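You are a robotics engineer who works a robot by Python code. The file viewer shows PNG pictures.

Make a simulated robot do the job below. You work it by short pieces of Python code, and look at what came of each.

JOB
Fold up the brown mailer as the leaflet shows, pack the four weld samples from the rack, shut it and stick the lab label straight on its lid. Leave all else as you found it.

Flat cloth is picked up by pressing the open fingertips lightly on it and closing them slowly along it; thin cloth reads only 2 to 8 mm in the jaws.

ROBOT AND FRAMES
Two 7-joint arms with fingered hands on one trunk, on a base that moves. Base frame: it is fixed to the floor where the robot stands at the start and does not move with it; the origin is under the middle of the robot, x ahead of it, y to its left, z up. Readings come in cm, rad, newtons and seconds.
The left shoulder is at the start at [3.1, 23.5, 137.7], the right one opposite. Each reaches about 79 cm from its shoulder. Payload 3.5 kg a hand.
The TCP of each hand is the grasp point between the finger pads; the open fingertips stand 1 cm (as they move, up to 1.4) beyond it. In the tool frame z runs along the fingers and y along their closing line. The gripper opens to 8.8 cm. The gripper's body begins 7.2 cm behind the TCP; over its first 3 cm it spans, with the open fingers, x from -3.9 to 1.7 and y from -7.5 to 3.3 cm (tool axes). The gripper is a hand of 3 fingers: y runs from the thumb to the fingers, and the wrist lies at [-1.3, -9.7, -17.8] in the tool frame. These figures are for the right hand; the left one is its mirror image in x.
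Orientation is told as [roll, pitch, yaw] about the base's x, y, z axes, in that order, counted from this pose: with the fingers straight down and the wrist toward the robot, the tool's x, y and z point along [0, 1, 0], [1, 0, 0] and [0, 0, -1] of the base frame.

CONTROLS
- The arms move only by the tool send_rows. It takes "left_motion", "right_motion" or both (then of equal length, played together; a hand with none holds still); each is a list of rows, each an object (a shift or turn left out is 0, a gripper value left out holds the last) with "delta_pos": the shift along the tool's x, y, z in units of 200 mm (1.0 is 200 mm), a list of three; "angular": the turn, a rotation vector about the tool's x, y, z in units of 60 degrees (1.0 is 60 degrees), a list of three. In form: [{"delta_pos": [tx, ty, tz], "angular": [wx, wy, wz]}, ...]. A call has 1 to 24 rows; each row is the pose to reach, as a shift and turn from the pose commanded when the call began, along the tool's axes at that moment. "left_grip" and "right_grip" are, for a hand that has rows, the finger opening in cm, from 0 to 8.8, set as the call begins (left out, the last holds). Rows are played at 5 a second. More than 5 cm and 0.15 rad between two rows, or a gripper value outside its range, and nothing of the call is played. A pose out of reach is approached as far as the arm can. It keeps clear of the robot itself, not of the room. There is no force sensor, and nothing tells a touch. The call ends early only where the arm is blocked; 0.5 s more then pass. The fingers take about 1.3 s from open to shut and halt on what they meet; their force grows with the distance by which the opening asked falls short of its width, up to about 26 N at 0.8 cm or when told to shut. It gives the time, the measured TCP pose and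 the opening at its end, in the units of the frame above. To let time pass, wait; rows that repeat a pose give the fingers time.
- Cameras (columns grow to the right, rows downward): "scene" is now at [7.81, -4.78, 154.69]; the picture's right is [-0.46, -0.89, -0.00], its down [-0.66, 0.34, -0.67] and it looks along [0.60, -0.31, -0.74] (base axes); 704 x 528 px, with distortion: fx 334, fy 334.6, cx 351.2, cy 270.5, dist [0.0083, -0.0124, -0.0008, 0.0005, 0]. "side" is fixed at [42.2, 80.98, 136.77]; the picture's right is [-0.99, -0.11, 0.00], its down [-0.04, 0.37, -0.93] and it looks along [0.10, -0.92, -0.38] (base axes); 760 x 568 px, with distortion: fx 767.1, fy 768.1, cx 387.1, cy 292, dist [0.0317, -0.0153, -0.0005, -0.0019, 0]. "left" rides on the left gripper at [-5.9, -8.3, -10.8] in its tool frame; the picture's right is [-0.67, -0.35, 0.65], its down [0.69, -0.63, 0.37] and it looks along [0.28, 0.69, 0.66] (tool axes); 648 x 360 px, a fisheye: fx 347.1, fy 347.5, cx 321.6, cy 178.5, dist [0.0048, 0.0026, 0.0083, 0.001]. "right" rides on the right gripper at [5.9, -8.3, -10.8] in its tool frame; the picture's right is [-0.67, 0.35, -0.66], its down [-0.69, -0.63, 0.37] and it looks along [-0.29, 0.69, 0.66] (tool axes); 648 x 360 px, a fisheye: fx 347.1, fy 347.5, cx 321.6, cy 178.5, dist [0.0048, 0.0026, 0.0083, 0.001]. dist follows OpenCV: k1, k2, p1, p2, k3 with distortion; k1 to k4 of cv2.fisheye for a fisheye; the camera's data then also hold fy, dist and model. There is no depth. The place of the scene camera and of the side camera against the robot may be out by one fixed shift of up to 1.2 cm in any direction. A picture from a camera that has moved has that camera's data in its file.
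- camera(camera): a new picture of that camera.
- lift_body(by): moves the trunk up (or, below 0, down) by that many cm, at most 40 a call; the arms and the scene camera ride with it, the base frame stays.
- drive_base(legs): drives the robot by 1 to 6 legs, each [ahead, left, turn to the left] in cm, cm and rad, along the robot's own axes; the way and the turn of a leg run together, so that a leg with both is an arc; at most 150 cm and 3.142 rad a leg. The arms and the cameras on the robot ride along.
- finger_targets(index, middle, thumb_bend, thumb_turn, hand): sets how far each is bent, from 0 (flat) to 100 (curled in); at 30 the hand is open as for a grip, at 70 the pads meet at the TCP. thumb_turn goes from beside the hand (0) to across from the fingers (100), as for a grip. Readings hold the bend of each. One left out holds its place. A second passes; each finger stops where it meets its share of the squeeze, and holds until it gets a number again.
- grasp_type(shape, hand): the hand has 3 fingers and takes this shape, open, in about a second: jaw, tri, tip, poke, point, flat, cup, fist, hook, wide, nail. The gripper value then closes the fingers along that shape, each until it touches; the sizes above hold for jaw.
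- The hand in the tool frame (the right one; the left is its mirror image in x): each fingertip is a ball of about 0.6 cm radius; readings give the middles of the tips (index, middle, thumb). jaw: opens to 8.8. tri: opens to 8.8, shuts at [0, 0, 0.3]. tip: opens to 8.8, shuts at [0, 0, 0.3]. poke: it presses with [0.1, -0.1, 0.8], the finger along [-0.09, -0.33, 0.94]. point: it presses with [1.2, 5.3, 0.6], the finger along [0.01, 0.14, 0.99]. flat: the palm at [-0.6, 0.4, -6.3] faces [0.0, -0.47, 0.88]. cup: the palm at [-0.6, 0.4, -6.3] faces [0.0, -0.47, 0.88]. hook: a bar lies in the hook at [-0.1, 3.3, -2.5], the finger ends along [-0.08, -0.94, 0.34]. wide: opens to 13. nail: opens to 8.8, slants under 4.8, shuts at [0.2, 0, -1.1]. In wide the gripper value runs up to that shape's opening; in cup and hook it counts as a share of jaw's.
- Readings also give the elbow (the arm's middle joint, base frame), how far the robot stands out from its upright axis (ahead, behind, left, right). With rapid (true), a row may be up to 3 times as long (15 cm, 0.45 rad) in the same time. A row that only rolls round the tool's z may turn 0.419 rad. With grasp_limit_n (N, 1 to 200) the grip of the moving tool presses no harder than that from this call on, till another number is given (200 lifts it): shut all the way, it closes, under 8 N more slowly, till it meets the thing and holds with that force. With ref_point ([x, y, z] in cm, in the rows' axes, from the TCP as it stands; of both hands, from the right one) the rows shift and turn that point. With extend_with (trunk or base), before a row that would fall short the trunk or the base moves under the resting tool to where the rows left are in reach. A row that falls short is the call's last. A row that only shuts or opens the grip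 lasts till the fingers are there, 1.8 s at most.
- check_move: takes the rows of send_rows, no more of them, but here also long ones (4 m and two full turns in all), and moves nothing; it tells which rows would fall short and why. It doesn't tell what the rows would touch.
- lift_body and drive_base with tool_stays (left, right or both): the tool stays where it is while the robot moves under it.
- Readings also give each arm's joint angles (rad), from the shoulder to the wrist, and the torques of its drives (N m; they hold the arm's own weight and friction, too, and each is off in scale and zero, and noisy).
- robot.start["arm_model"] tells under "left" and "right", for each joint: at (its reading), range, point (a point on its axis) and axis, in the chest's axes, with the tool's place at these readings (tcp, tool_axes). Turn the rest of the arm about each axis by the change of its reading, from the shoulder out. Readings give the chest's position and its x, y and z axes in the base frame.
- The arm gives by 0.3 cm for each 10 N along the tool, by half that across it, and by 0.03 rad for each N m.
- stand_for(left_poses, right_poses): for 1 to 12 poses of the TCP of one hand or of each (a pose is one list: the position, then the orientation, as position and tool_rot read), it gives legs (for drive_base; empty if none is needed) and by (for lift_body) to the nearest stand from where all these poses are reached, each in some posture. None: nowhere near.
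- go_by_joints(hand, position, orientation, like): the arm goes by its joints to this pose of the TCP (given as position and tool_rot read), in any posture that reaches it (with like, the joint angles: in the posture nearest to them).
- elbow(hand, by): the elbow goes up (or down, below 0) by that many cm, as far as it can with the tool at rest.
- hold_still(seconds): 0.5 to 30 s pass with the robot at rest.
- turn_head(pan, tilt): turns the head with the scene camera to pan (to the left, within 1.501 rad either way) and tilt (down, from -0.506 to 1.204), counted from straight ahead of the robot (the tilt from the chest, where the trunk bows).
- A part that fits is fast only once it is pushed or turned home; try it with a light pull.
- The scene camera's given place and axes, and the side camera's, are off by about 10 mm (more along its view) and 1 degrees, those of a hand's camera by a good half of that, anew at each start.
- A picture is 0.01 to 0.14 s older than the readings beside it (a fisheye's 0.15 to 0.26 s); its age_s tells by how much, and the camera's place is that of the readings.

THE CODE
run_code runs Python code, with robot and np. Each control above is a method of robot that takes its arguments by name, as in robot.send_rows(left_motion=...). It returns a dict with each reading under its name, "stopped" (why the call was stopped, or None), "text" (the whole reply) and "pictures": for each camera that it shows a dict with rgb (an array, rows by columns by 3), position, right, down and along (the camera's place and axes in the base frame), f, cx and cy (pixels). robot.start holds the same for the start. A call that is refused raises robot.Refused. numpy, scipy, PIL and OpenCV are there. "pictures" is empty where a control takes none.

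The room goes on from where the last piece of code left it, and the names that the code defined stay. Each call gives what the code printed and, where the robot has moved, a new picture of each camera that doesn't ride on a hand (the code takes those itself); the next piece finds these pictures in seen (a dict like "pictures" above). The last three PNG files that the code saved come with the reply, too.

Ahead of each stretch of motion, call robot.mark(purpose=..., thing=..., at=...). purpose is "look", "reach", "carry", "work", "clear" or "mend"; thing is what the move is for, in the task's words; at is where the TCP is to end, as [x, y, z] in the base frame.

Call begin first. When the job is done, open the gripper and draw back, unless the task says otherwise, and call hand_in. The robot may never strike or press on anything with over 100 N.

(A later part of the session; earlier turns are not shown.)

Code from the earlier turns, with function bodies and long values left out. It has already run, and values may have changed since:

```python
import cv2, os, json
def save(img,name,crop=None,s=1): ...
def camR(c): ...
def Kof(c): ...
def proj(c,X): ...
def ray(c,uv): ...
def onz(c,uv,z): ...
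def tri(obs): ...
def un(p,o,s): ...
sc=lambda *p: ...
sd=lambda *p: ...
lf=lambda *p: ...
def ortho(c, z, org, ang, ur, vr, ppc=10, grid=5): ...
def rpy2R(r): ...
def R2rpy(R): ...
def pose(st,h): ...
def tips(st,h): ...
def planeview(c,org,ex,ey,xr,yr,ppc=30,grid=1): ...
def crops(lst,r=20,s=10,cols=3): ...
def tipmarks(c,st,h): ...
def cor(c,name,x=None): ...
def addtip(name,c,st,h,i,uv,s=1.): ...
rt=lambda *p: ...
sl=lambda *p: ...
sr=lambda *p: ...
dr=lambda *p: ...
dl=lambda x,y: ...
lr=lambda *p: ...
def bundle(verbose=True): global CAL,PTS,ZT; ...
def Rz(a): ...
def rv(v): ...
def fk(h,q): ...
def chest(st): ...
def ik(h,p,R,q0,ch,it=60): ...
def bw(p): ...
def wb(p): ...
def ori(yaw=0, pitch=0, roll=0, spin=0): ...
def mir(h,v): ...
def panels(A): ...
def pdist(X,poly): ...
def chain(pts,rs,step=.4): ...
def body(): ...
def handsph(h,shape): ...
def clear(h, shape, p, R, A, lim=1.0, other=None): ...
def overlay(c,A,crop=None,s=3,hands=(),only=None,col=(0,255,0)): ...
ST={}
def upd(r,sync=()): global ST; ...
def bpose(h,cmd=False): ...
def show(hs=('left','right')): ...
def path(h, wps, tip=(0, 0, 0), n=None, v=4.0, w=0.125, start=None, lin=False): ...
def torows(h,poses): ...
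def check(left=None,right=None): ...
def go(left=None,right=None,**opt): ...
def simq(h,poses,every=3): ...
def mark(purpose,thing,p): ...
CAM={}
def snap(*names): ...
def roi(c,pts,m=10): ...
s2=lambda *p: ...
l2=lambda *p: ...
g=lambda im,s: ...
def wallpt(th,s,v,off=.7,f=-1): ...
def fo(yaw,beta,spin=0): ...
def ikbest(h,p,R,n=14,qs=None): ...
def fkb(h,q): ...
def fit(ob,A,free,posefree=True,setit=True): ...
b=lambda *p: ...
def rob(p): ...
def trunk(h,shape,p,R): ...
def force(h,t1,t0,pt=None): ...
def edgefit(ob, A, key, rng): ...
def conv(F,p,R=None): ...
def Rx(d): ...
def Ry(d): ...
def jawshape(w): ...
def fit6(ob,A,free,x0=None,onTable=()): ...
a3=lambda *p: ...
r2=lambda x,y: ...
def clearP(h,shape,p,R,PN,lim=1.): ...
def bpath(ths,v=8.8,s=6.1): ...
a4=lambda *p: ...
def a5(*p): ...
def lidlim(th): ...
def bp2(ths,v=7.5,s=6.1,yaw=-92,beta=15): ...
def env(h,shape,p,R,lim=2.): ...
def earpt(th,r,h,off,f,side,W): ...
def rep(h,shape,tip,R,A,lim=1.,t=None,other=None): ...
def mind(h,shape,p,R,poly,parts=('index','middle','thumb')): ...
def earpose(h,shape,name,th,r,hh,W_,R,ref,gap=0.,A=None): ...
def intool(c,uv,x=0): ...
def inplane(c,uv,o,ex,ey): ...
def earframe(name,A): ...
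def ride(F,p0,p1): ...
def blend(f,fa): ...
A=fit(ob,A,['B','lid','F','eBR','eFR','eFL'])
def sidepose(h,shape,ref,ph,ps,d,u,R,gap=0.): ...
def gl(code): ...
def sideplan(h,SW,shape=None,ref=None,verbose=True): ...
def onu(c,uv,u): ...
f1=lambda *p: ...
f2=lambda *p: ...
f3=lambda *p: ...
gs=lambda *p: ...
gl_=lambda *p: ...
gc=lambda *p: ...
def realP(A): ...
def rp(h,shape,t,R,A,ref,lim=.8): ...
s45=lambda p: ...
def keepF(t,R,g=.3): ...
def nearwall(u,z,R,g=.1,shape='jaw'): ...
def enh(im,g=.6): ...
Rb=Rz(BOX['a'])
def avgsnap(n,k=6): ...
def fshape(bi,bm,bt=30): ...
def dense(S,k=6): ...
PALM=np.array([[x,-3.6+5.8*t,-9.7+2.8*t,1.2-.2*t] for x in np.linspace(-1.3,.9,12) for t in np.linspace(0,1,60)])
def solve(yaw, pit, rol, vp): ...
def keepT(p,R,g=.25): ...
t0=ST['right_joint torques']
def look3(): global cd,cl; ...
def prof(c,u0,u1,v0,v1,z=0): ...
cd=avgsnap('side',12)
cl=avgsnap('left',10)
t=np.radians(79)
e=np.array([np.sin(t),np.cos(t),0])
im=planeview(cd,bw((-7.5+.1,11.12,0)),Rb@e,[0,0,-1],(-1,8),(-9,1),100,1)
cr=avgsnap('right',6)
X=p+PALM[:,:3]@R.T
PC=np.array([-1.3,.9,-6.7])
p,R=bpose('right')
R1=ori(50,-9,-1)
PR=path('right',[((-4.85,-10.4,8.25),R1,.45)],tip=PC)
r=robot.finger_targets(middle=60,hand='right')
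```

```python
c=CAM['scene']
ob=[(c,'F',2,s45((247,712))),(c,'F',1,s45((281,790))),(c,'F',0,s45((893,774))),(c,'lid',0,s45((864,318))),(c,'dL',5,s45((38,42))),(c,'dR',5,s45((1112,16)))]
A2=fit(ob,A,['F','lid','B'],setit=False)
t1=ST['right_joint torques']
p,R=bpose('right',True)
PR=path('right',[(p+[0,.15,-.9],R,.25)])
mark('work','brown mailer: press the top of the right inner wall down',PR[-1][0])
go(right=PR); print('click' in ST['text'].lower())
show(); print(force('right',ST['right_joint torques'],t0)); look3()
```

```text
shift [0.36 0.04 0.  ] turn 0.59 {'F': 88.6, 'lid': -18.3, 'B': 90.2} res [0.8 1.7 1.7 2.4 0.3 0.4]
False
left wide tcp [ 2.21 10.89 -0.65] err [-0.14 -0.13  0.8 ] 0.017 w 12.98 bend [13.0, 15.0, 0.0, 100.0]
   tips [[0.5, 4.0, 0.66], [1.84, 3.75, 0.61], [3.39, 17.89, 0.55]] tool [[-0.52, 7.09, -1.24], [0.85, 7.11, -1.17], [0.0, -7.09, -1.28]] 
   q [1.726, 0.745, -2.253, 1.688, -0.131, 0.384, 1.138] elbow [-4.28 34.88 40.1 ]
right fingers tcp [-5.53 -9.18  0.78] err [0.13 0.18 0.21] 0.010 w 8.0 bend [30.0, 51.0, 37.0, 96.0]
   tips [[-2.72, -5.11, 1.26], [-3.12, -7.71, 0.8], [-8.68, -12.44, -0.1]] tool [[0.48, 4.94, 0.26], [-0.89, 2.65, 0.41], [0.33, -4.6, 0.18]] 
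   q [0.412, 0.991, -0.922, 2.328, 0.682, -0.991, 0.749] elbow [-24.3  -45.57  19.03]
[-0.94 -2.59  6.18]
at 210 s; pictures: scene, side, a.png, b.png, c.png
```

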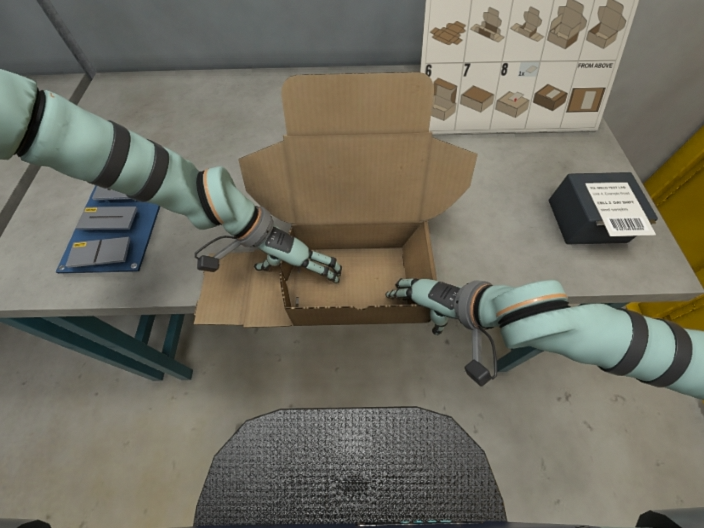

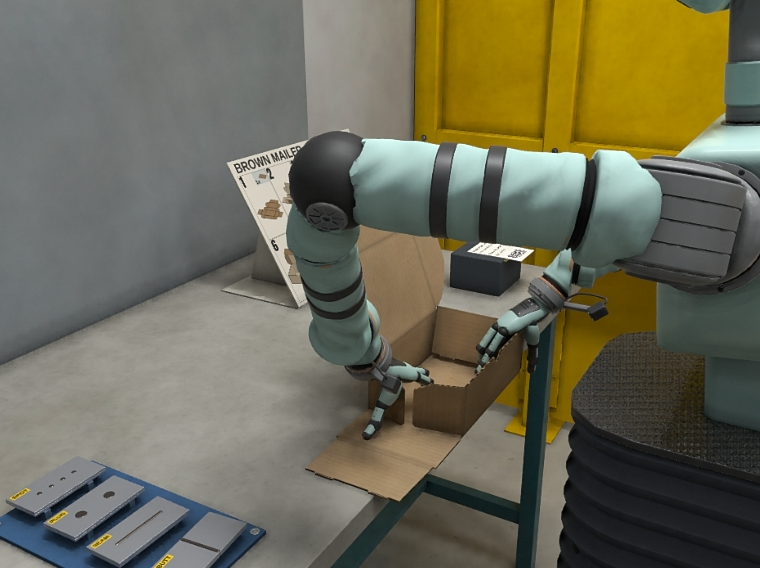

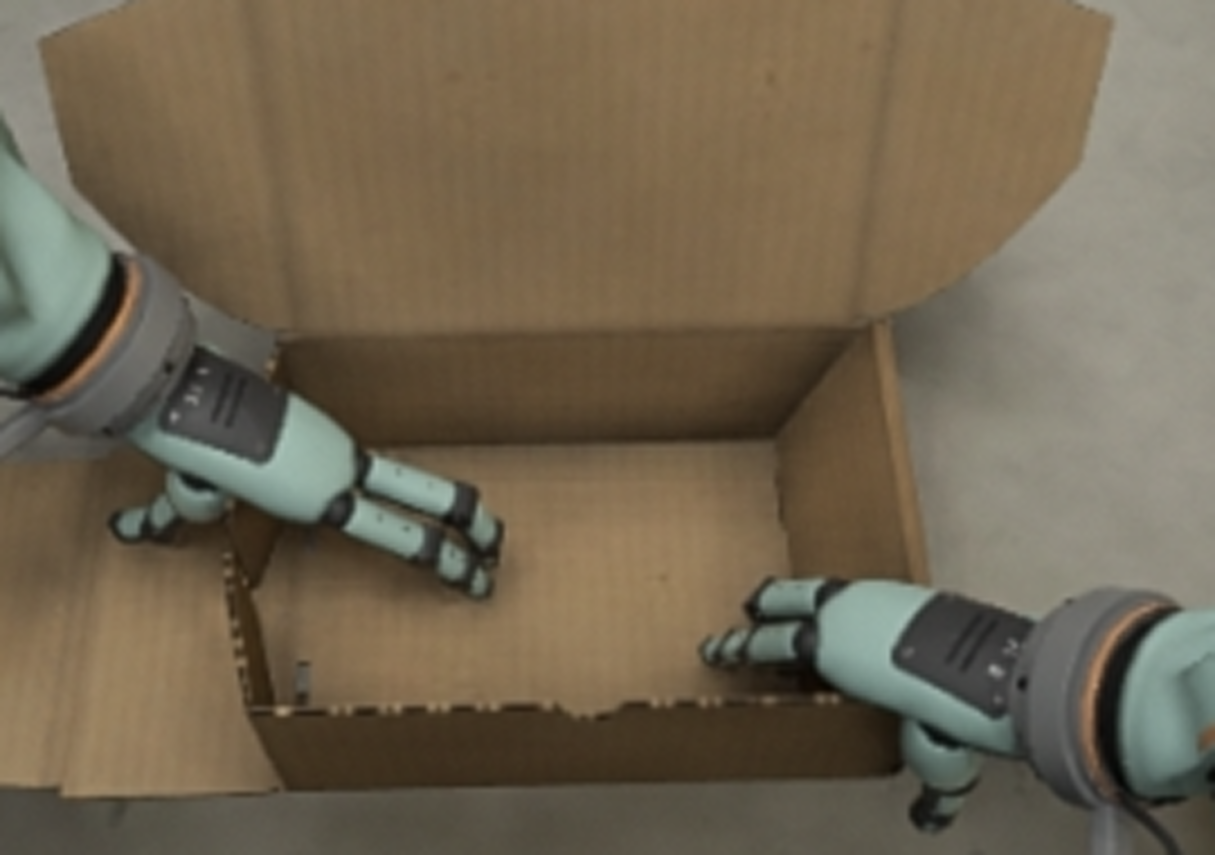

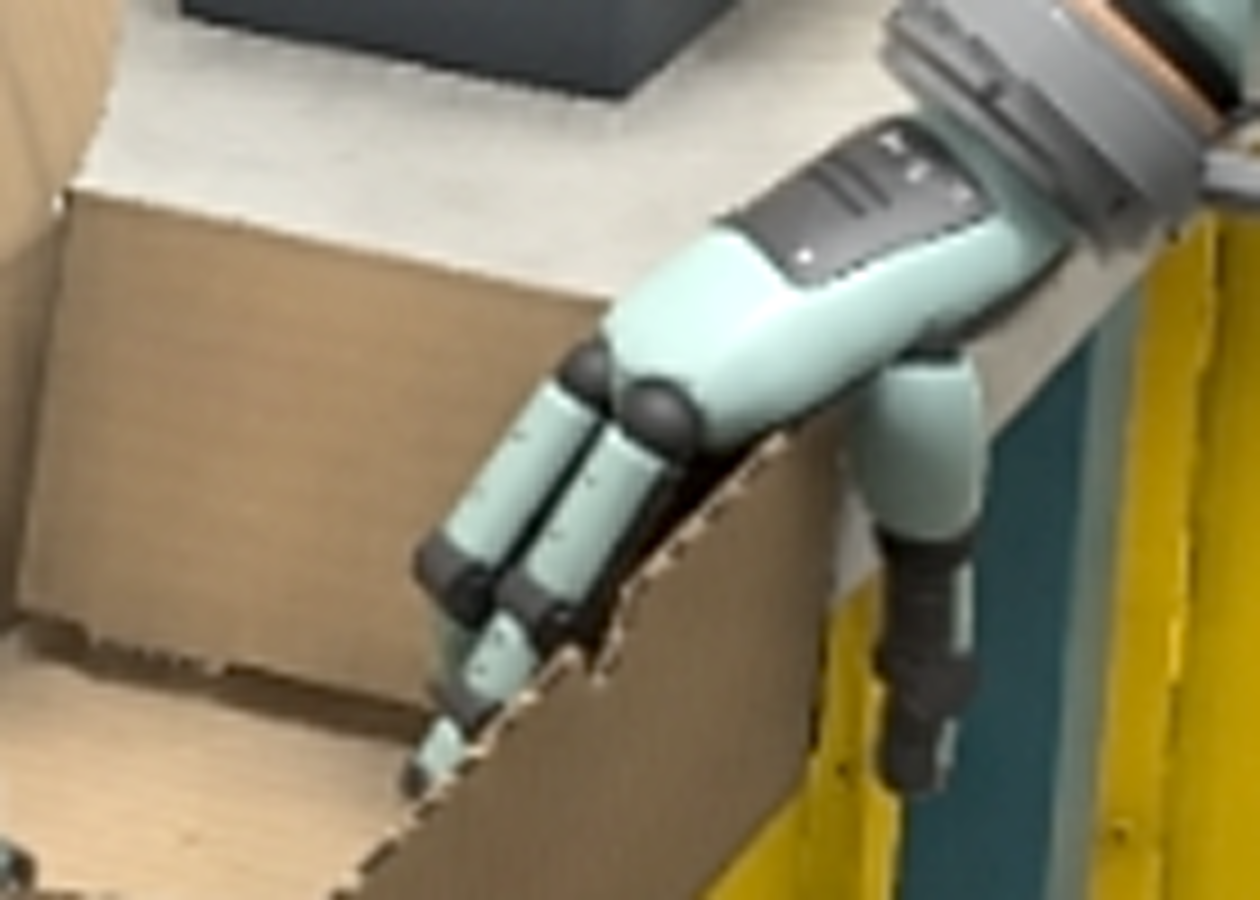

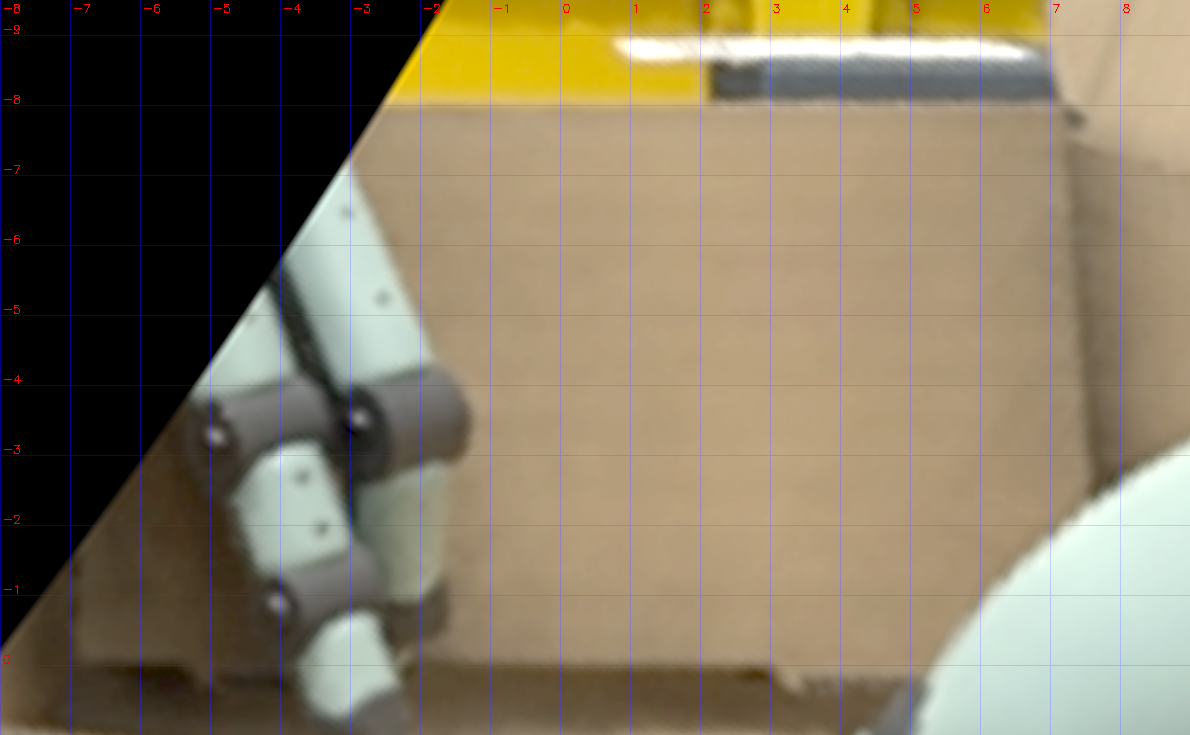

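```python
cd=avgsnap('side',12); cs=avgsnap('scene',12)
def zprof(c,u0,u1,z0,z1,v=-10.5,dz=.08):
    zs=np.arange(z0,z1,dz); us=np.arange(u0,u1,.1); out=[]
    for z in zs:
        uv=proj(c,np.array([bw((u,v,z)) for u in us])).astype(np.float32)
        out.append(cv2.remap(c['rgb'].astype(np.float32),uv[None,:,0],uv[None,:,1],cv2.INTER_CUBIC)[0].mean(0))
    return zs,np.array(out)
zs,o=zprof(cd,1,5,7.3,9.3)
for z,x in zip(zs,o): print('%.2f Y%3d C%3d'%(z,x@[.3,.59,.11],x[0]-x[2]),end=' | ')
print('\nbase',cd['rgb'][368:372,445:452].mean((0,1)))
save(cs['rgb'][212:236,408:440],'a.png',None,32)
save(enh(cd['rgb'][355:435,355:420],.8),'b.png',None,13)
save(enh(cd['rgb'][296:366,420:470],.8),'c.png',None,15)
```

```text
7.30 Y 96 C 52 | 7.38 Y 95 C 52 | 7.46 Y 96 C 52 | 7.54 Y 96 C 52 | 7.62 Y 97 C 51 | 7.70 Y 97 C 51 | 7.78 Y 97 C 50 | 7.86 Y 96 C 49 | 7.94 Y 95 C 49 | 8.02 Y 92 C 47 | 8.10 Y 89 C 46 | 8.18 Y 87 C 44 | 8.26 Y 94 C 40 | 8.34 Y112 C 35 | 8.42 Y138 C 30 | 8.50 Y159 C 25 | 8.58 Y167 C 20 | 8.66 Y167 C 17 | 8.74 Y163 C 14 | 8.82 Y162 C 13 | 8.90 Y161 C 12 | 8.98 Y161 C 12 | 9.06 Y160 C 12 | 9.14 Y159 C 11 | 9.22 Y159 C 11 | 9.30 Y158 C 11 | 
base [156.25 130.93  98.18]
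at 210 s; pictures: a.png, b.png, c.png
```

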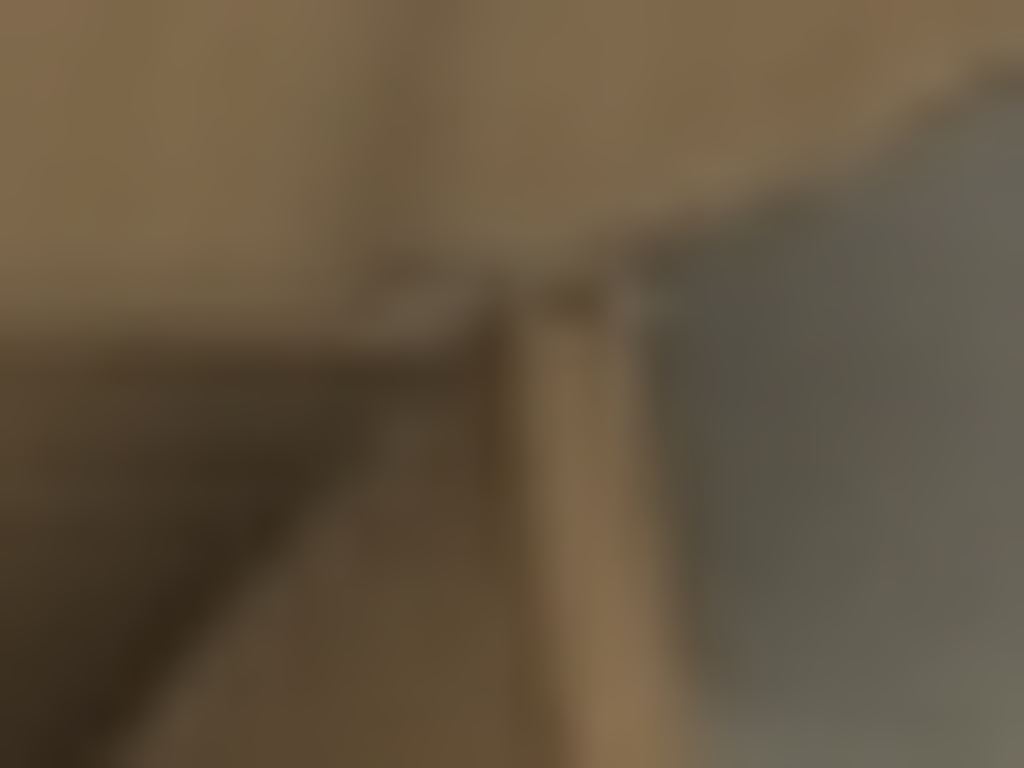

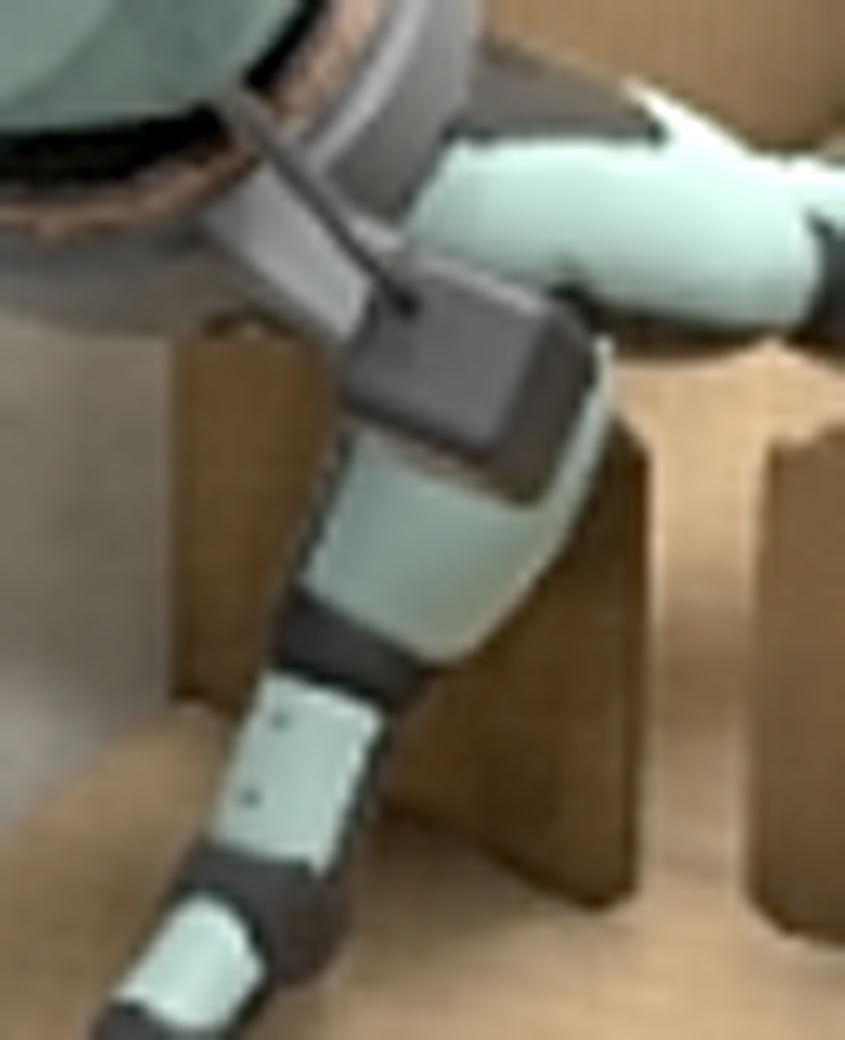

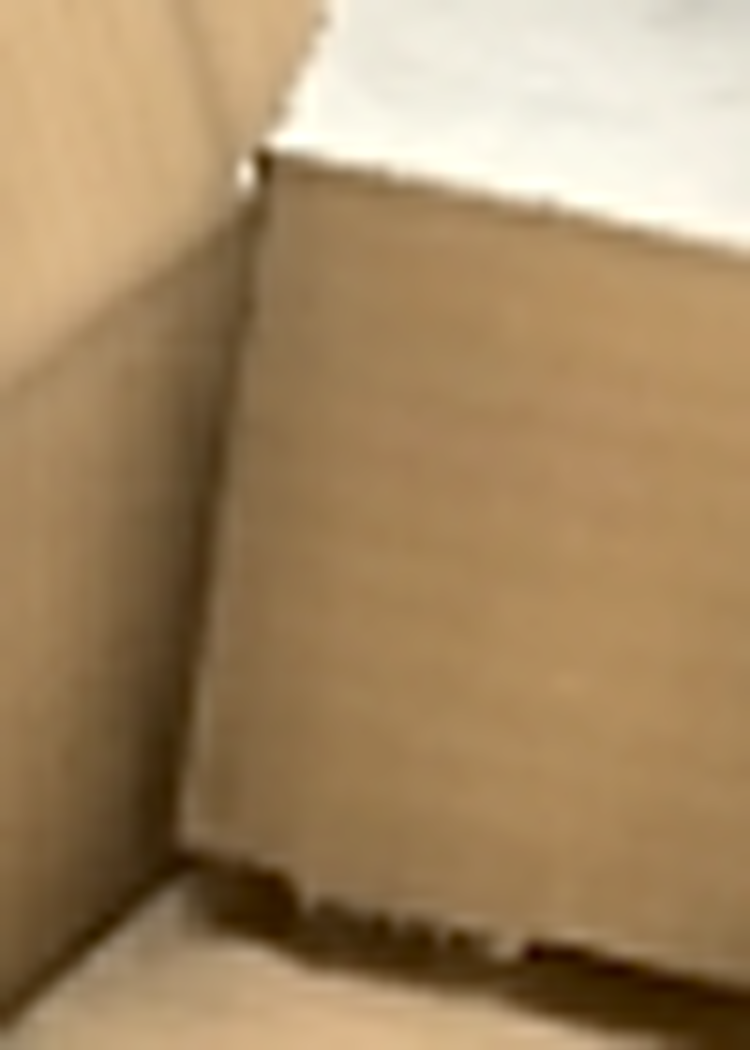

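```python
PC2=np.array([-.7,1.2,-6.45]); R2=ori(70,-15,0)
p,R=bpose('right',True); print((p+R@PC2).round(2))
W=[((-4.5,-10.5,8.45),ori(53,-9,-1),.5),((-3.9,-10.8,8.7),ori(62,-11,0),.6),((-3.0,-10.75,8.5),R2,.6)]
PR=path('right',W,tip=PC2); print(len(PR))
PN=realP({**A,'F':87,'oR':89,'iR':160}); PN={k:v+[.4,-.25,0] for k,v in PN.items()}
sh=fshape(30,51,35)
for p,R in PR: print(p.round(1),(p+R@[-.89,2.65,.41]).round(1),(p+R@[.33,-4.6,.18]).round(1),[s for s in clearP('right',sh,p,R,PN,.5) if 'eBR' not in s and 'eFR' not in s],env('right',sh,p,R,2.5))
p,R=PR[-1]; print('middle at 73',(p+R@[-.75,.04,0]).round(2))
check(right=PR)
```

```text
[-5.09 -9.61  7.14]
7
[-5.6 -9.6  1. ] [-3.2 -8.1  1. ] [ -8.7 -12.9   0.1] ['palm-F 0.0', 'palm-oR 0.1', 'palm-rR -0.3', 'palm-iR -0.3', 'middle-iR -0.4', 'thumb-F -0.5', 'thumb-oR -0.2', 'thumb-rR 0.2', 'thumb-iR 0.3'] []
[-5.5 -9.9  1.4] [-3.1 -8.3  1.4] [ -8.5 -13.2   0.5] ['palm-F 0.4', 'palm-oR 0.4', 'palm-rR 0.0', 'palm-iR 0.0', 'middle-iR -0.4', 'thumb-F -0.3', 'thumb-oR -0.2', 'thumb-rR 0.2', 'thumb-iR 0.3'] []
[ -5.3 -10.1   1.7] [-2.9 -8.5  1.7] [ -8.3 -13.5   0.8] ['palm-rR 0.2', 'palm-iR 0.2', 'middle-iR -0.5', 'thumb-F -0.0', 'thumb-oR -0.1', 'thumb-rR 0.2', 'thumb-iR 0.5'] []
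[ -5.  -10.3   1.9] [-2.7 -8.7  2. ] [ -7.9 -13.8   1. ] ['palm-rR 0.4', 'palm-iR 0.4', 'middle-iR -0.5', 'thumb-F 0.3', 'thumb-oR 0.1', 'thumb-rR 0.3'] []
[ -4.6 -10.4   2.1] [-2.5 -8.5  2.2] [ -7.1 -14.2   1.1] ['middle-iR -0.3'] []
[ -4.1 -10.3   2.1] [-2.2 -8.2  2.3] [ -6.2 -14.2   0.9] ['middle-iR -0.0'] []
[ -3.5 -10.    2. ] [-1.7 -7.8  2.2] [ -5.3 -14.    0.6] ['palm-rR 0.4', 'palm-iR 0.4', 'middle-iR 0.3'] []
middle at 73 [ -2.77 -10.25   1.97]
check n=7: every row is in reach
right fingertips at the last pose, as now bent (base frame): [[39.4, -26.6, 83.4], [38.9, -29.1, 82.7], [33.2, -33.4, 81.0]]
at 210 s; pictures: scene, side
```

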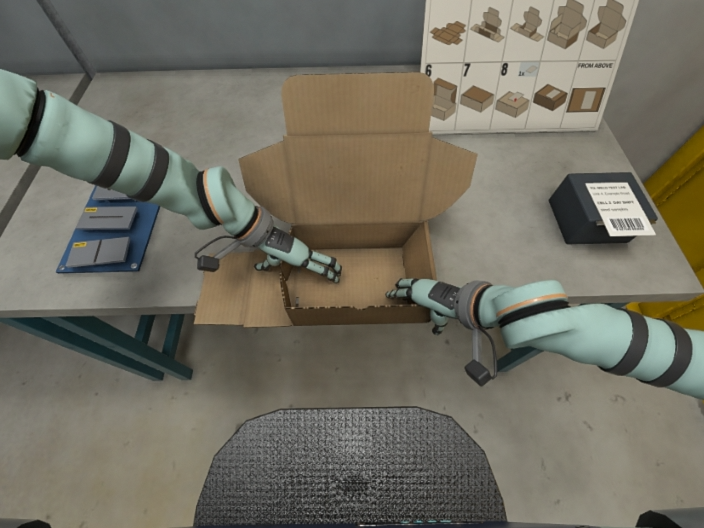

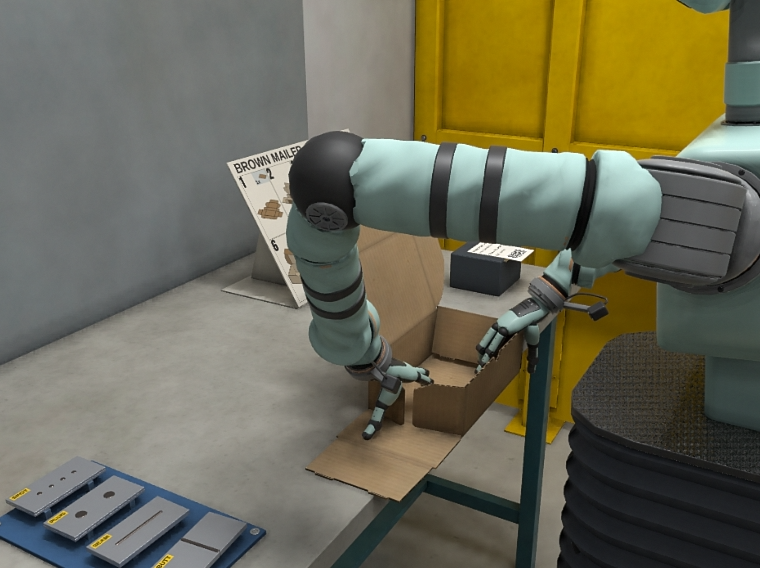

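```python
PR=path('right',[((-5.4,-9.85,1.85),ori(53,-10,-1),.5)])
mark('mend','brown mailer: right inner wall out against the ears',PR[-1][0])
go(right=PR)
for i in range(5):
    b0=ST['right_bend'][1]
    r=robot.finger_targets(middle=80,hand='right'); upd(r)
    p,R=bpose('right'); tip=p+R@np.array(ST['right_fingertips'][1]); print(ST['right_bend'],tip.round(2),force('right',ST['right_joint torques'],t0))
    if tip[1]<-9.85 or ST['right_bend'][1]-b0<2: break
show(('right',)); look3()
```

```text
[30.0, 57.0, 37.0, 96.0] [-3.34 -8.68  1.69] [-1.   -0.91  0.57]
[30.0, 65.0, 37.0, 96.0] [-3.81 -9.37  1.56] [-0.34 -0.24  0.08]
[30.0, 73.0, 37.0, 96.0] [ -4.55 -10.13   1.79] [-0.26  0.04 -0.5 ]
right fingers tcp [-5.22 -9.68  1.81] err [ 0.18  0.17 -0.04] 0.003 w 8.0 bend [30.0, 73.0, 37.0, 96.0]
   tips [[-2.63, -5.48, 2.4], [-4.55, -10.13, 1.79], [-8.2, -13.07, 0.84]] tool [[0.48, 4.94, 0.26], [-0.8, 0.05, 0.04], [0.33, -4.6, 0.18]] 
   q [0.443, 1.054, -0.922, 2.337, 0.74, -0.906, 0.682] elbow [-23.87 -46.6   20.53]
at 214 s; pictures: scene, side, a.png, b.png, c.png
```

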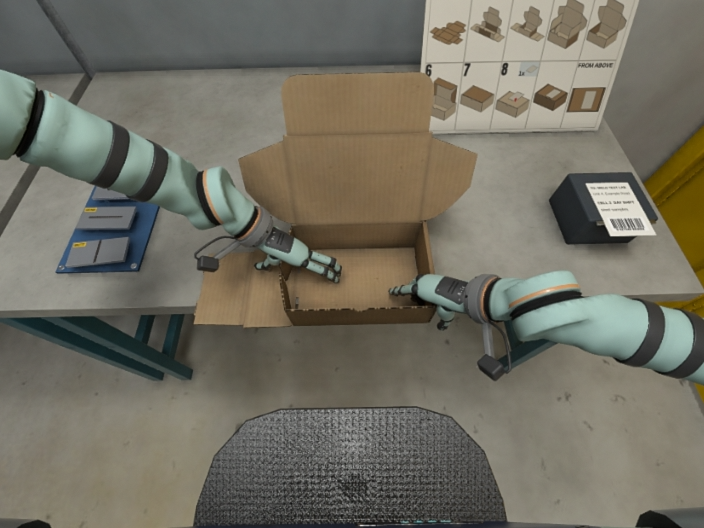

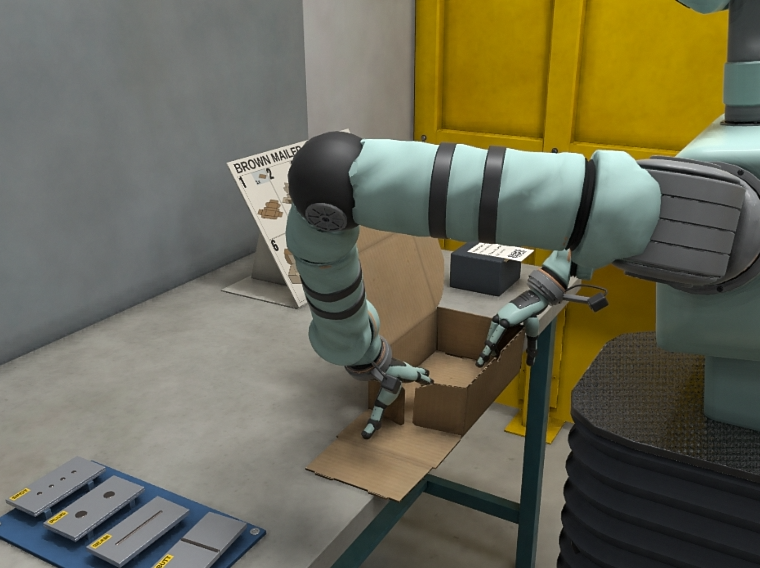

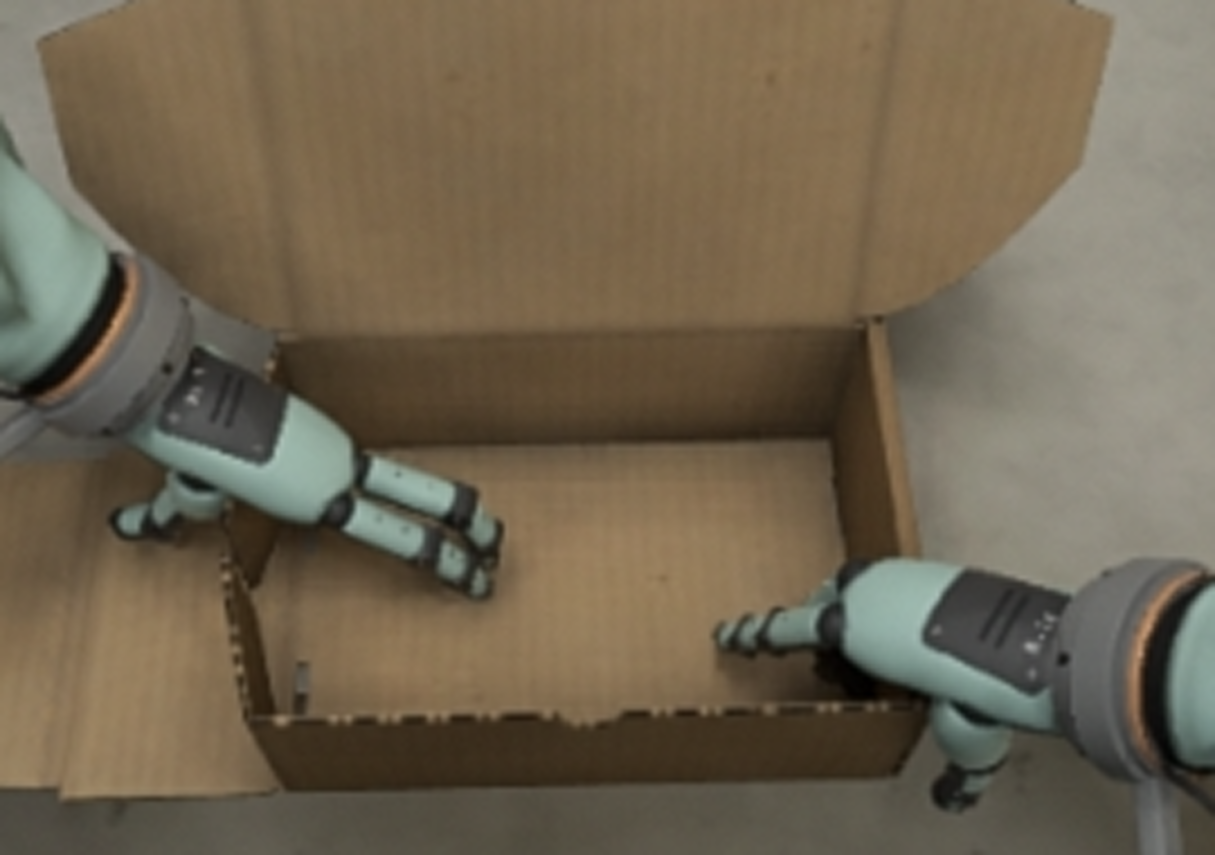

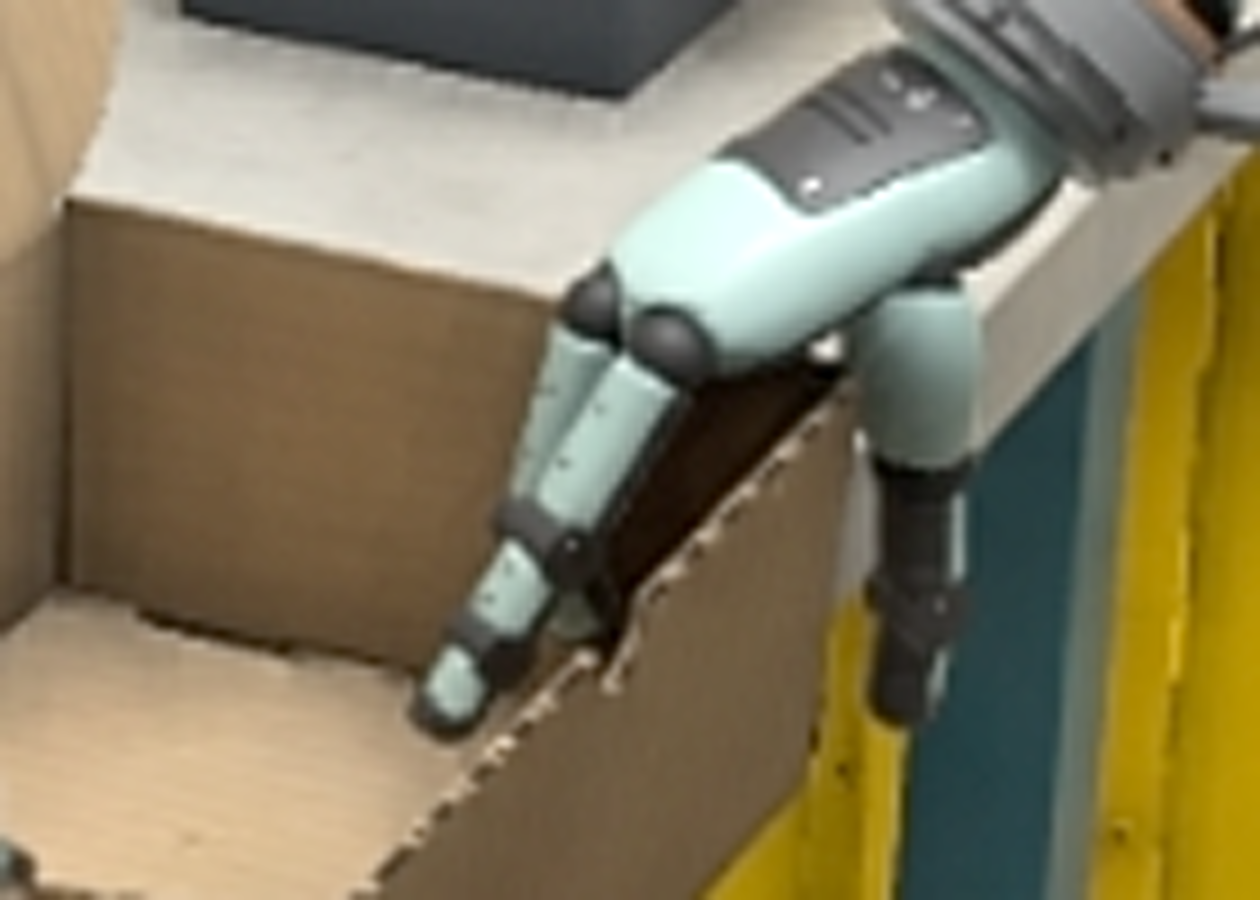

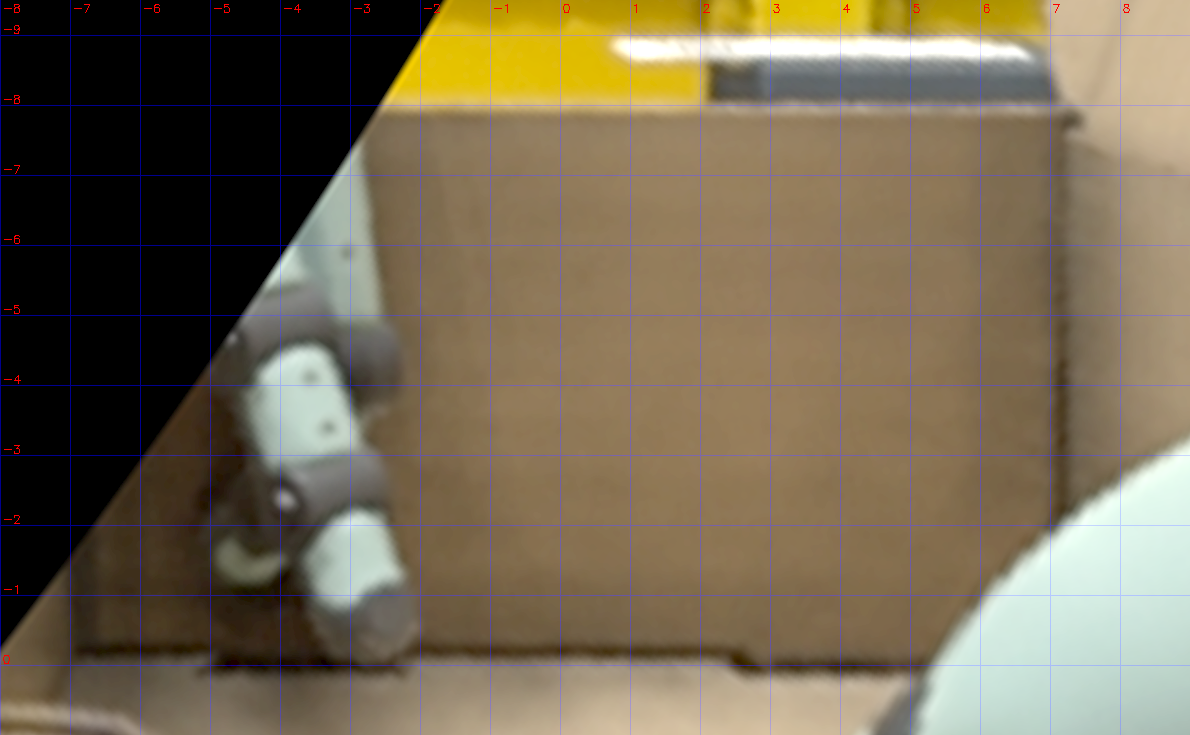

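```python
MC=np.array([-.8,.05,.04]); R2=ori(70,-15,0)
p,R=bpose('right',True); print((p+R@MC).round(2))
W=[((-4.0,-10.3,2.05),ori(61,-13,0),.5),((-2.9,-10.28,2.0),R2,.5),((-2.9,-10.25,1.4),R2,.35),((-2.9,-10.15,.2),R2,.3)]
PR=path('right',W,tip=MC); print(len(PR),[(p+R@PC2).round(1).tolist() for p,R in PR])
mark('work','brown mailer: press the top of the right inner wall down',PR[-1][0])
go(right=PR); print('click' in ST['text'].lower(),ST['text'][:60])
show(); print(force('right',ST['right_joint torques'],t0)); look3()
```

```text
[ -4.73 -10.29   1.83]
10 [[-4.5, -10.4, 8.6], [-4.1, -10.6, 8.6], [-3.5, -10.7, 8.6], [-3.2, -10.8, 8.6], [-3.2, -10.8, 8.3], [-3.2, -10.7, 7.9], [-3.2, -10.7, 7.6], [-3.2, -10.7, 7.3], [-3.2, -10.7, 7.0], [-3.2, -10.7, 6.8]]
False clock: 216.6
left_position: [49.92, -13.42, 79.7]
left_tool_
left wide tcp [ 2.2  11.04 -0.62] err [-0.15  0.03  0.83] 0.016 w 12.93 bend [13.0, 15.0, 0.0, 100.0]
   tips [[0.48, 4.16, 0.69], [1.95, 3.84, 0.59], [3.34, 18.08, 0.59]] tool [[-0.52, 7.09, -1.24], [0.98, 7.16, -1.12], [-0.05, -7.11, -1.29]] 
   q [1.724, 0.742, -2.253, 1.681, -0.131, 0.391, 1.136] elbow [-4.51 34.65 40.06]
right fingers tcp [-3.44 -9.63  1.23] err [0.23 0.3  1.  ] 0.017 w 7.98 bend [30.0, 74.0, 37.0, 97.0]
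   tips [[-2.26, -4.9, 2.19], [-2.79, -10.19, 1.38], [-5.24, -13.67, -0.09]] tool [[0.48, 4.94, 0.26], [-0.81, -0.26, -0.21], [0.33, -4.6, 0.18]] 
   q [0.744, 1.176, -1.218, 2.143, 1.133, -0.414, 0.037] elbow [-19.42 -47.01  26.38]
[-6.33  4.08 18.06]
at 217 s; pictures: scene, side, a.png, b.png, c.png
```

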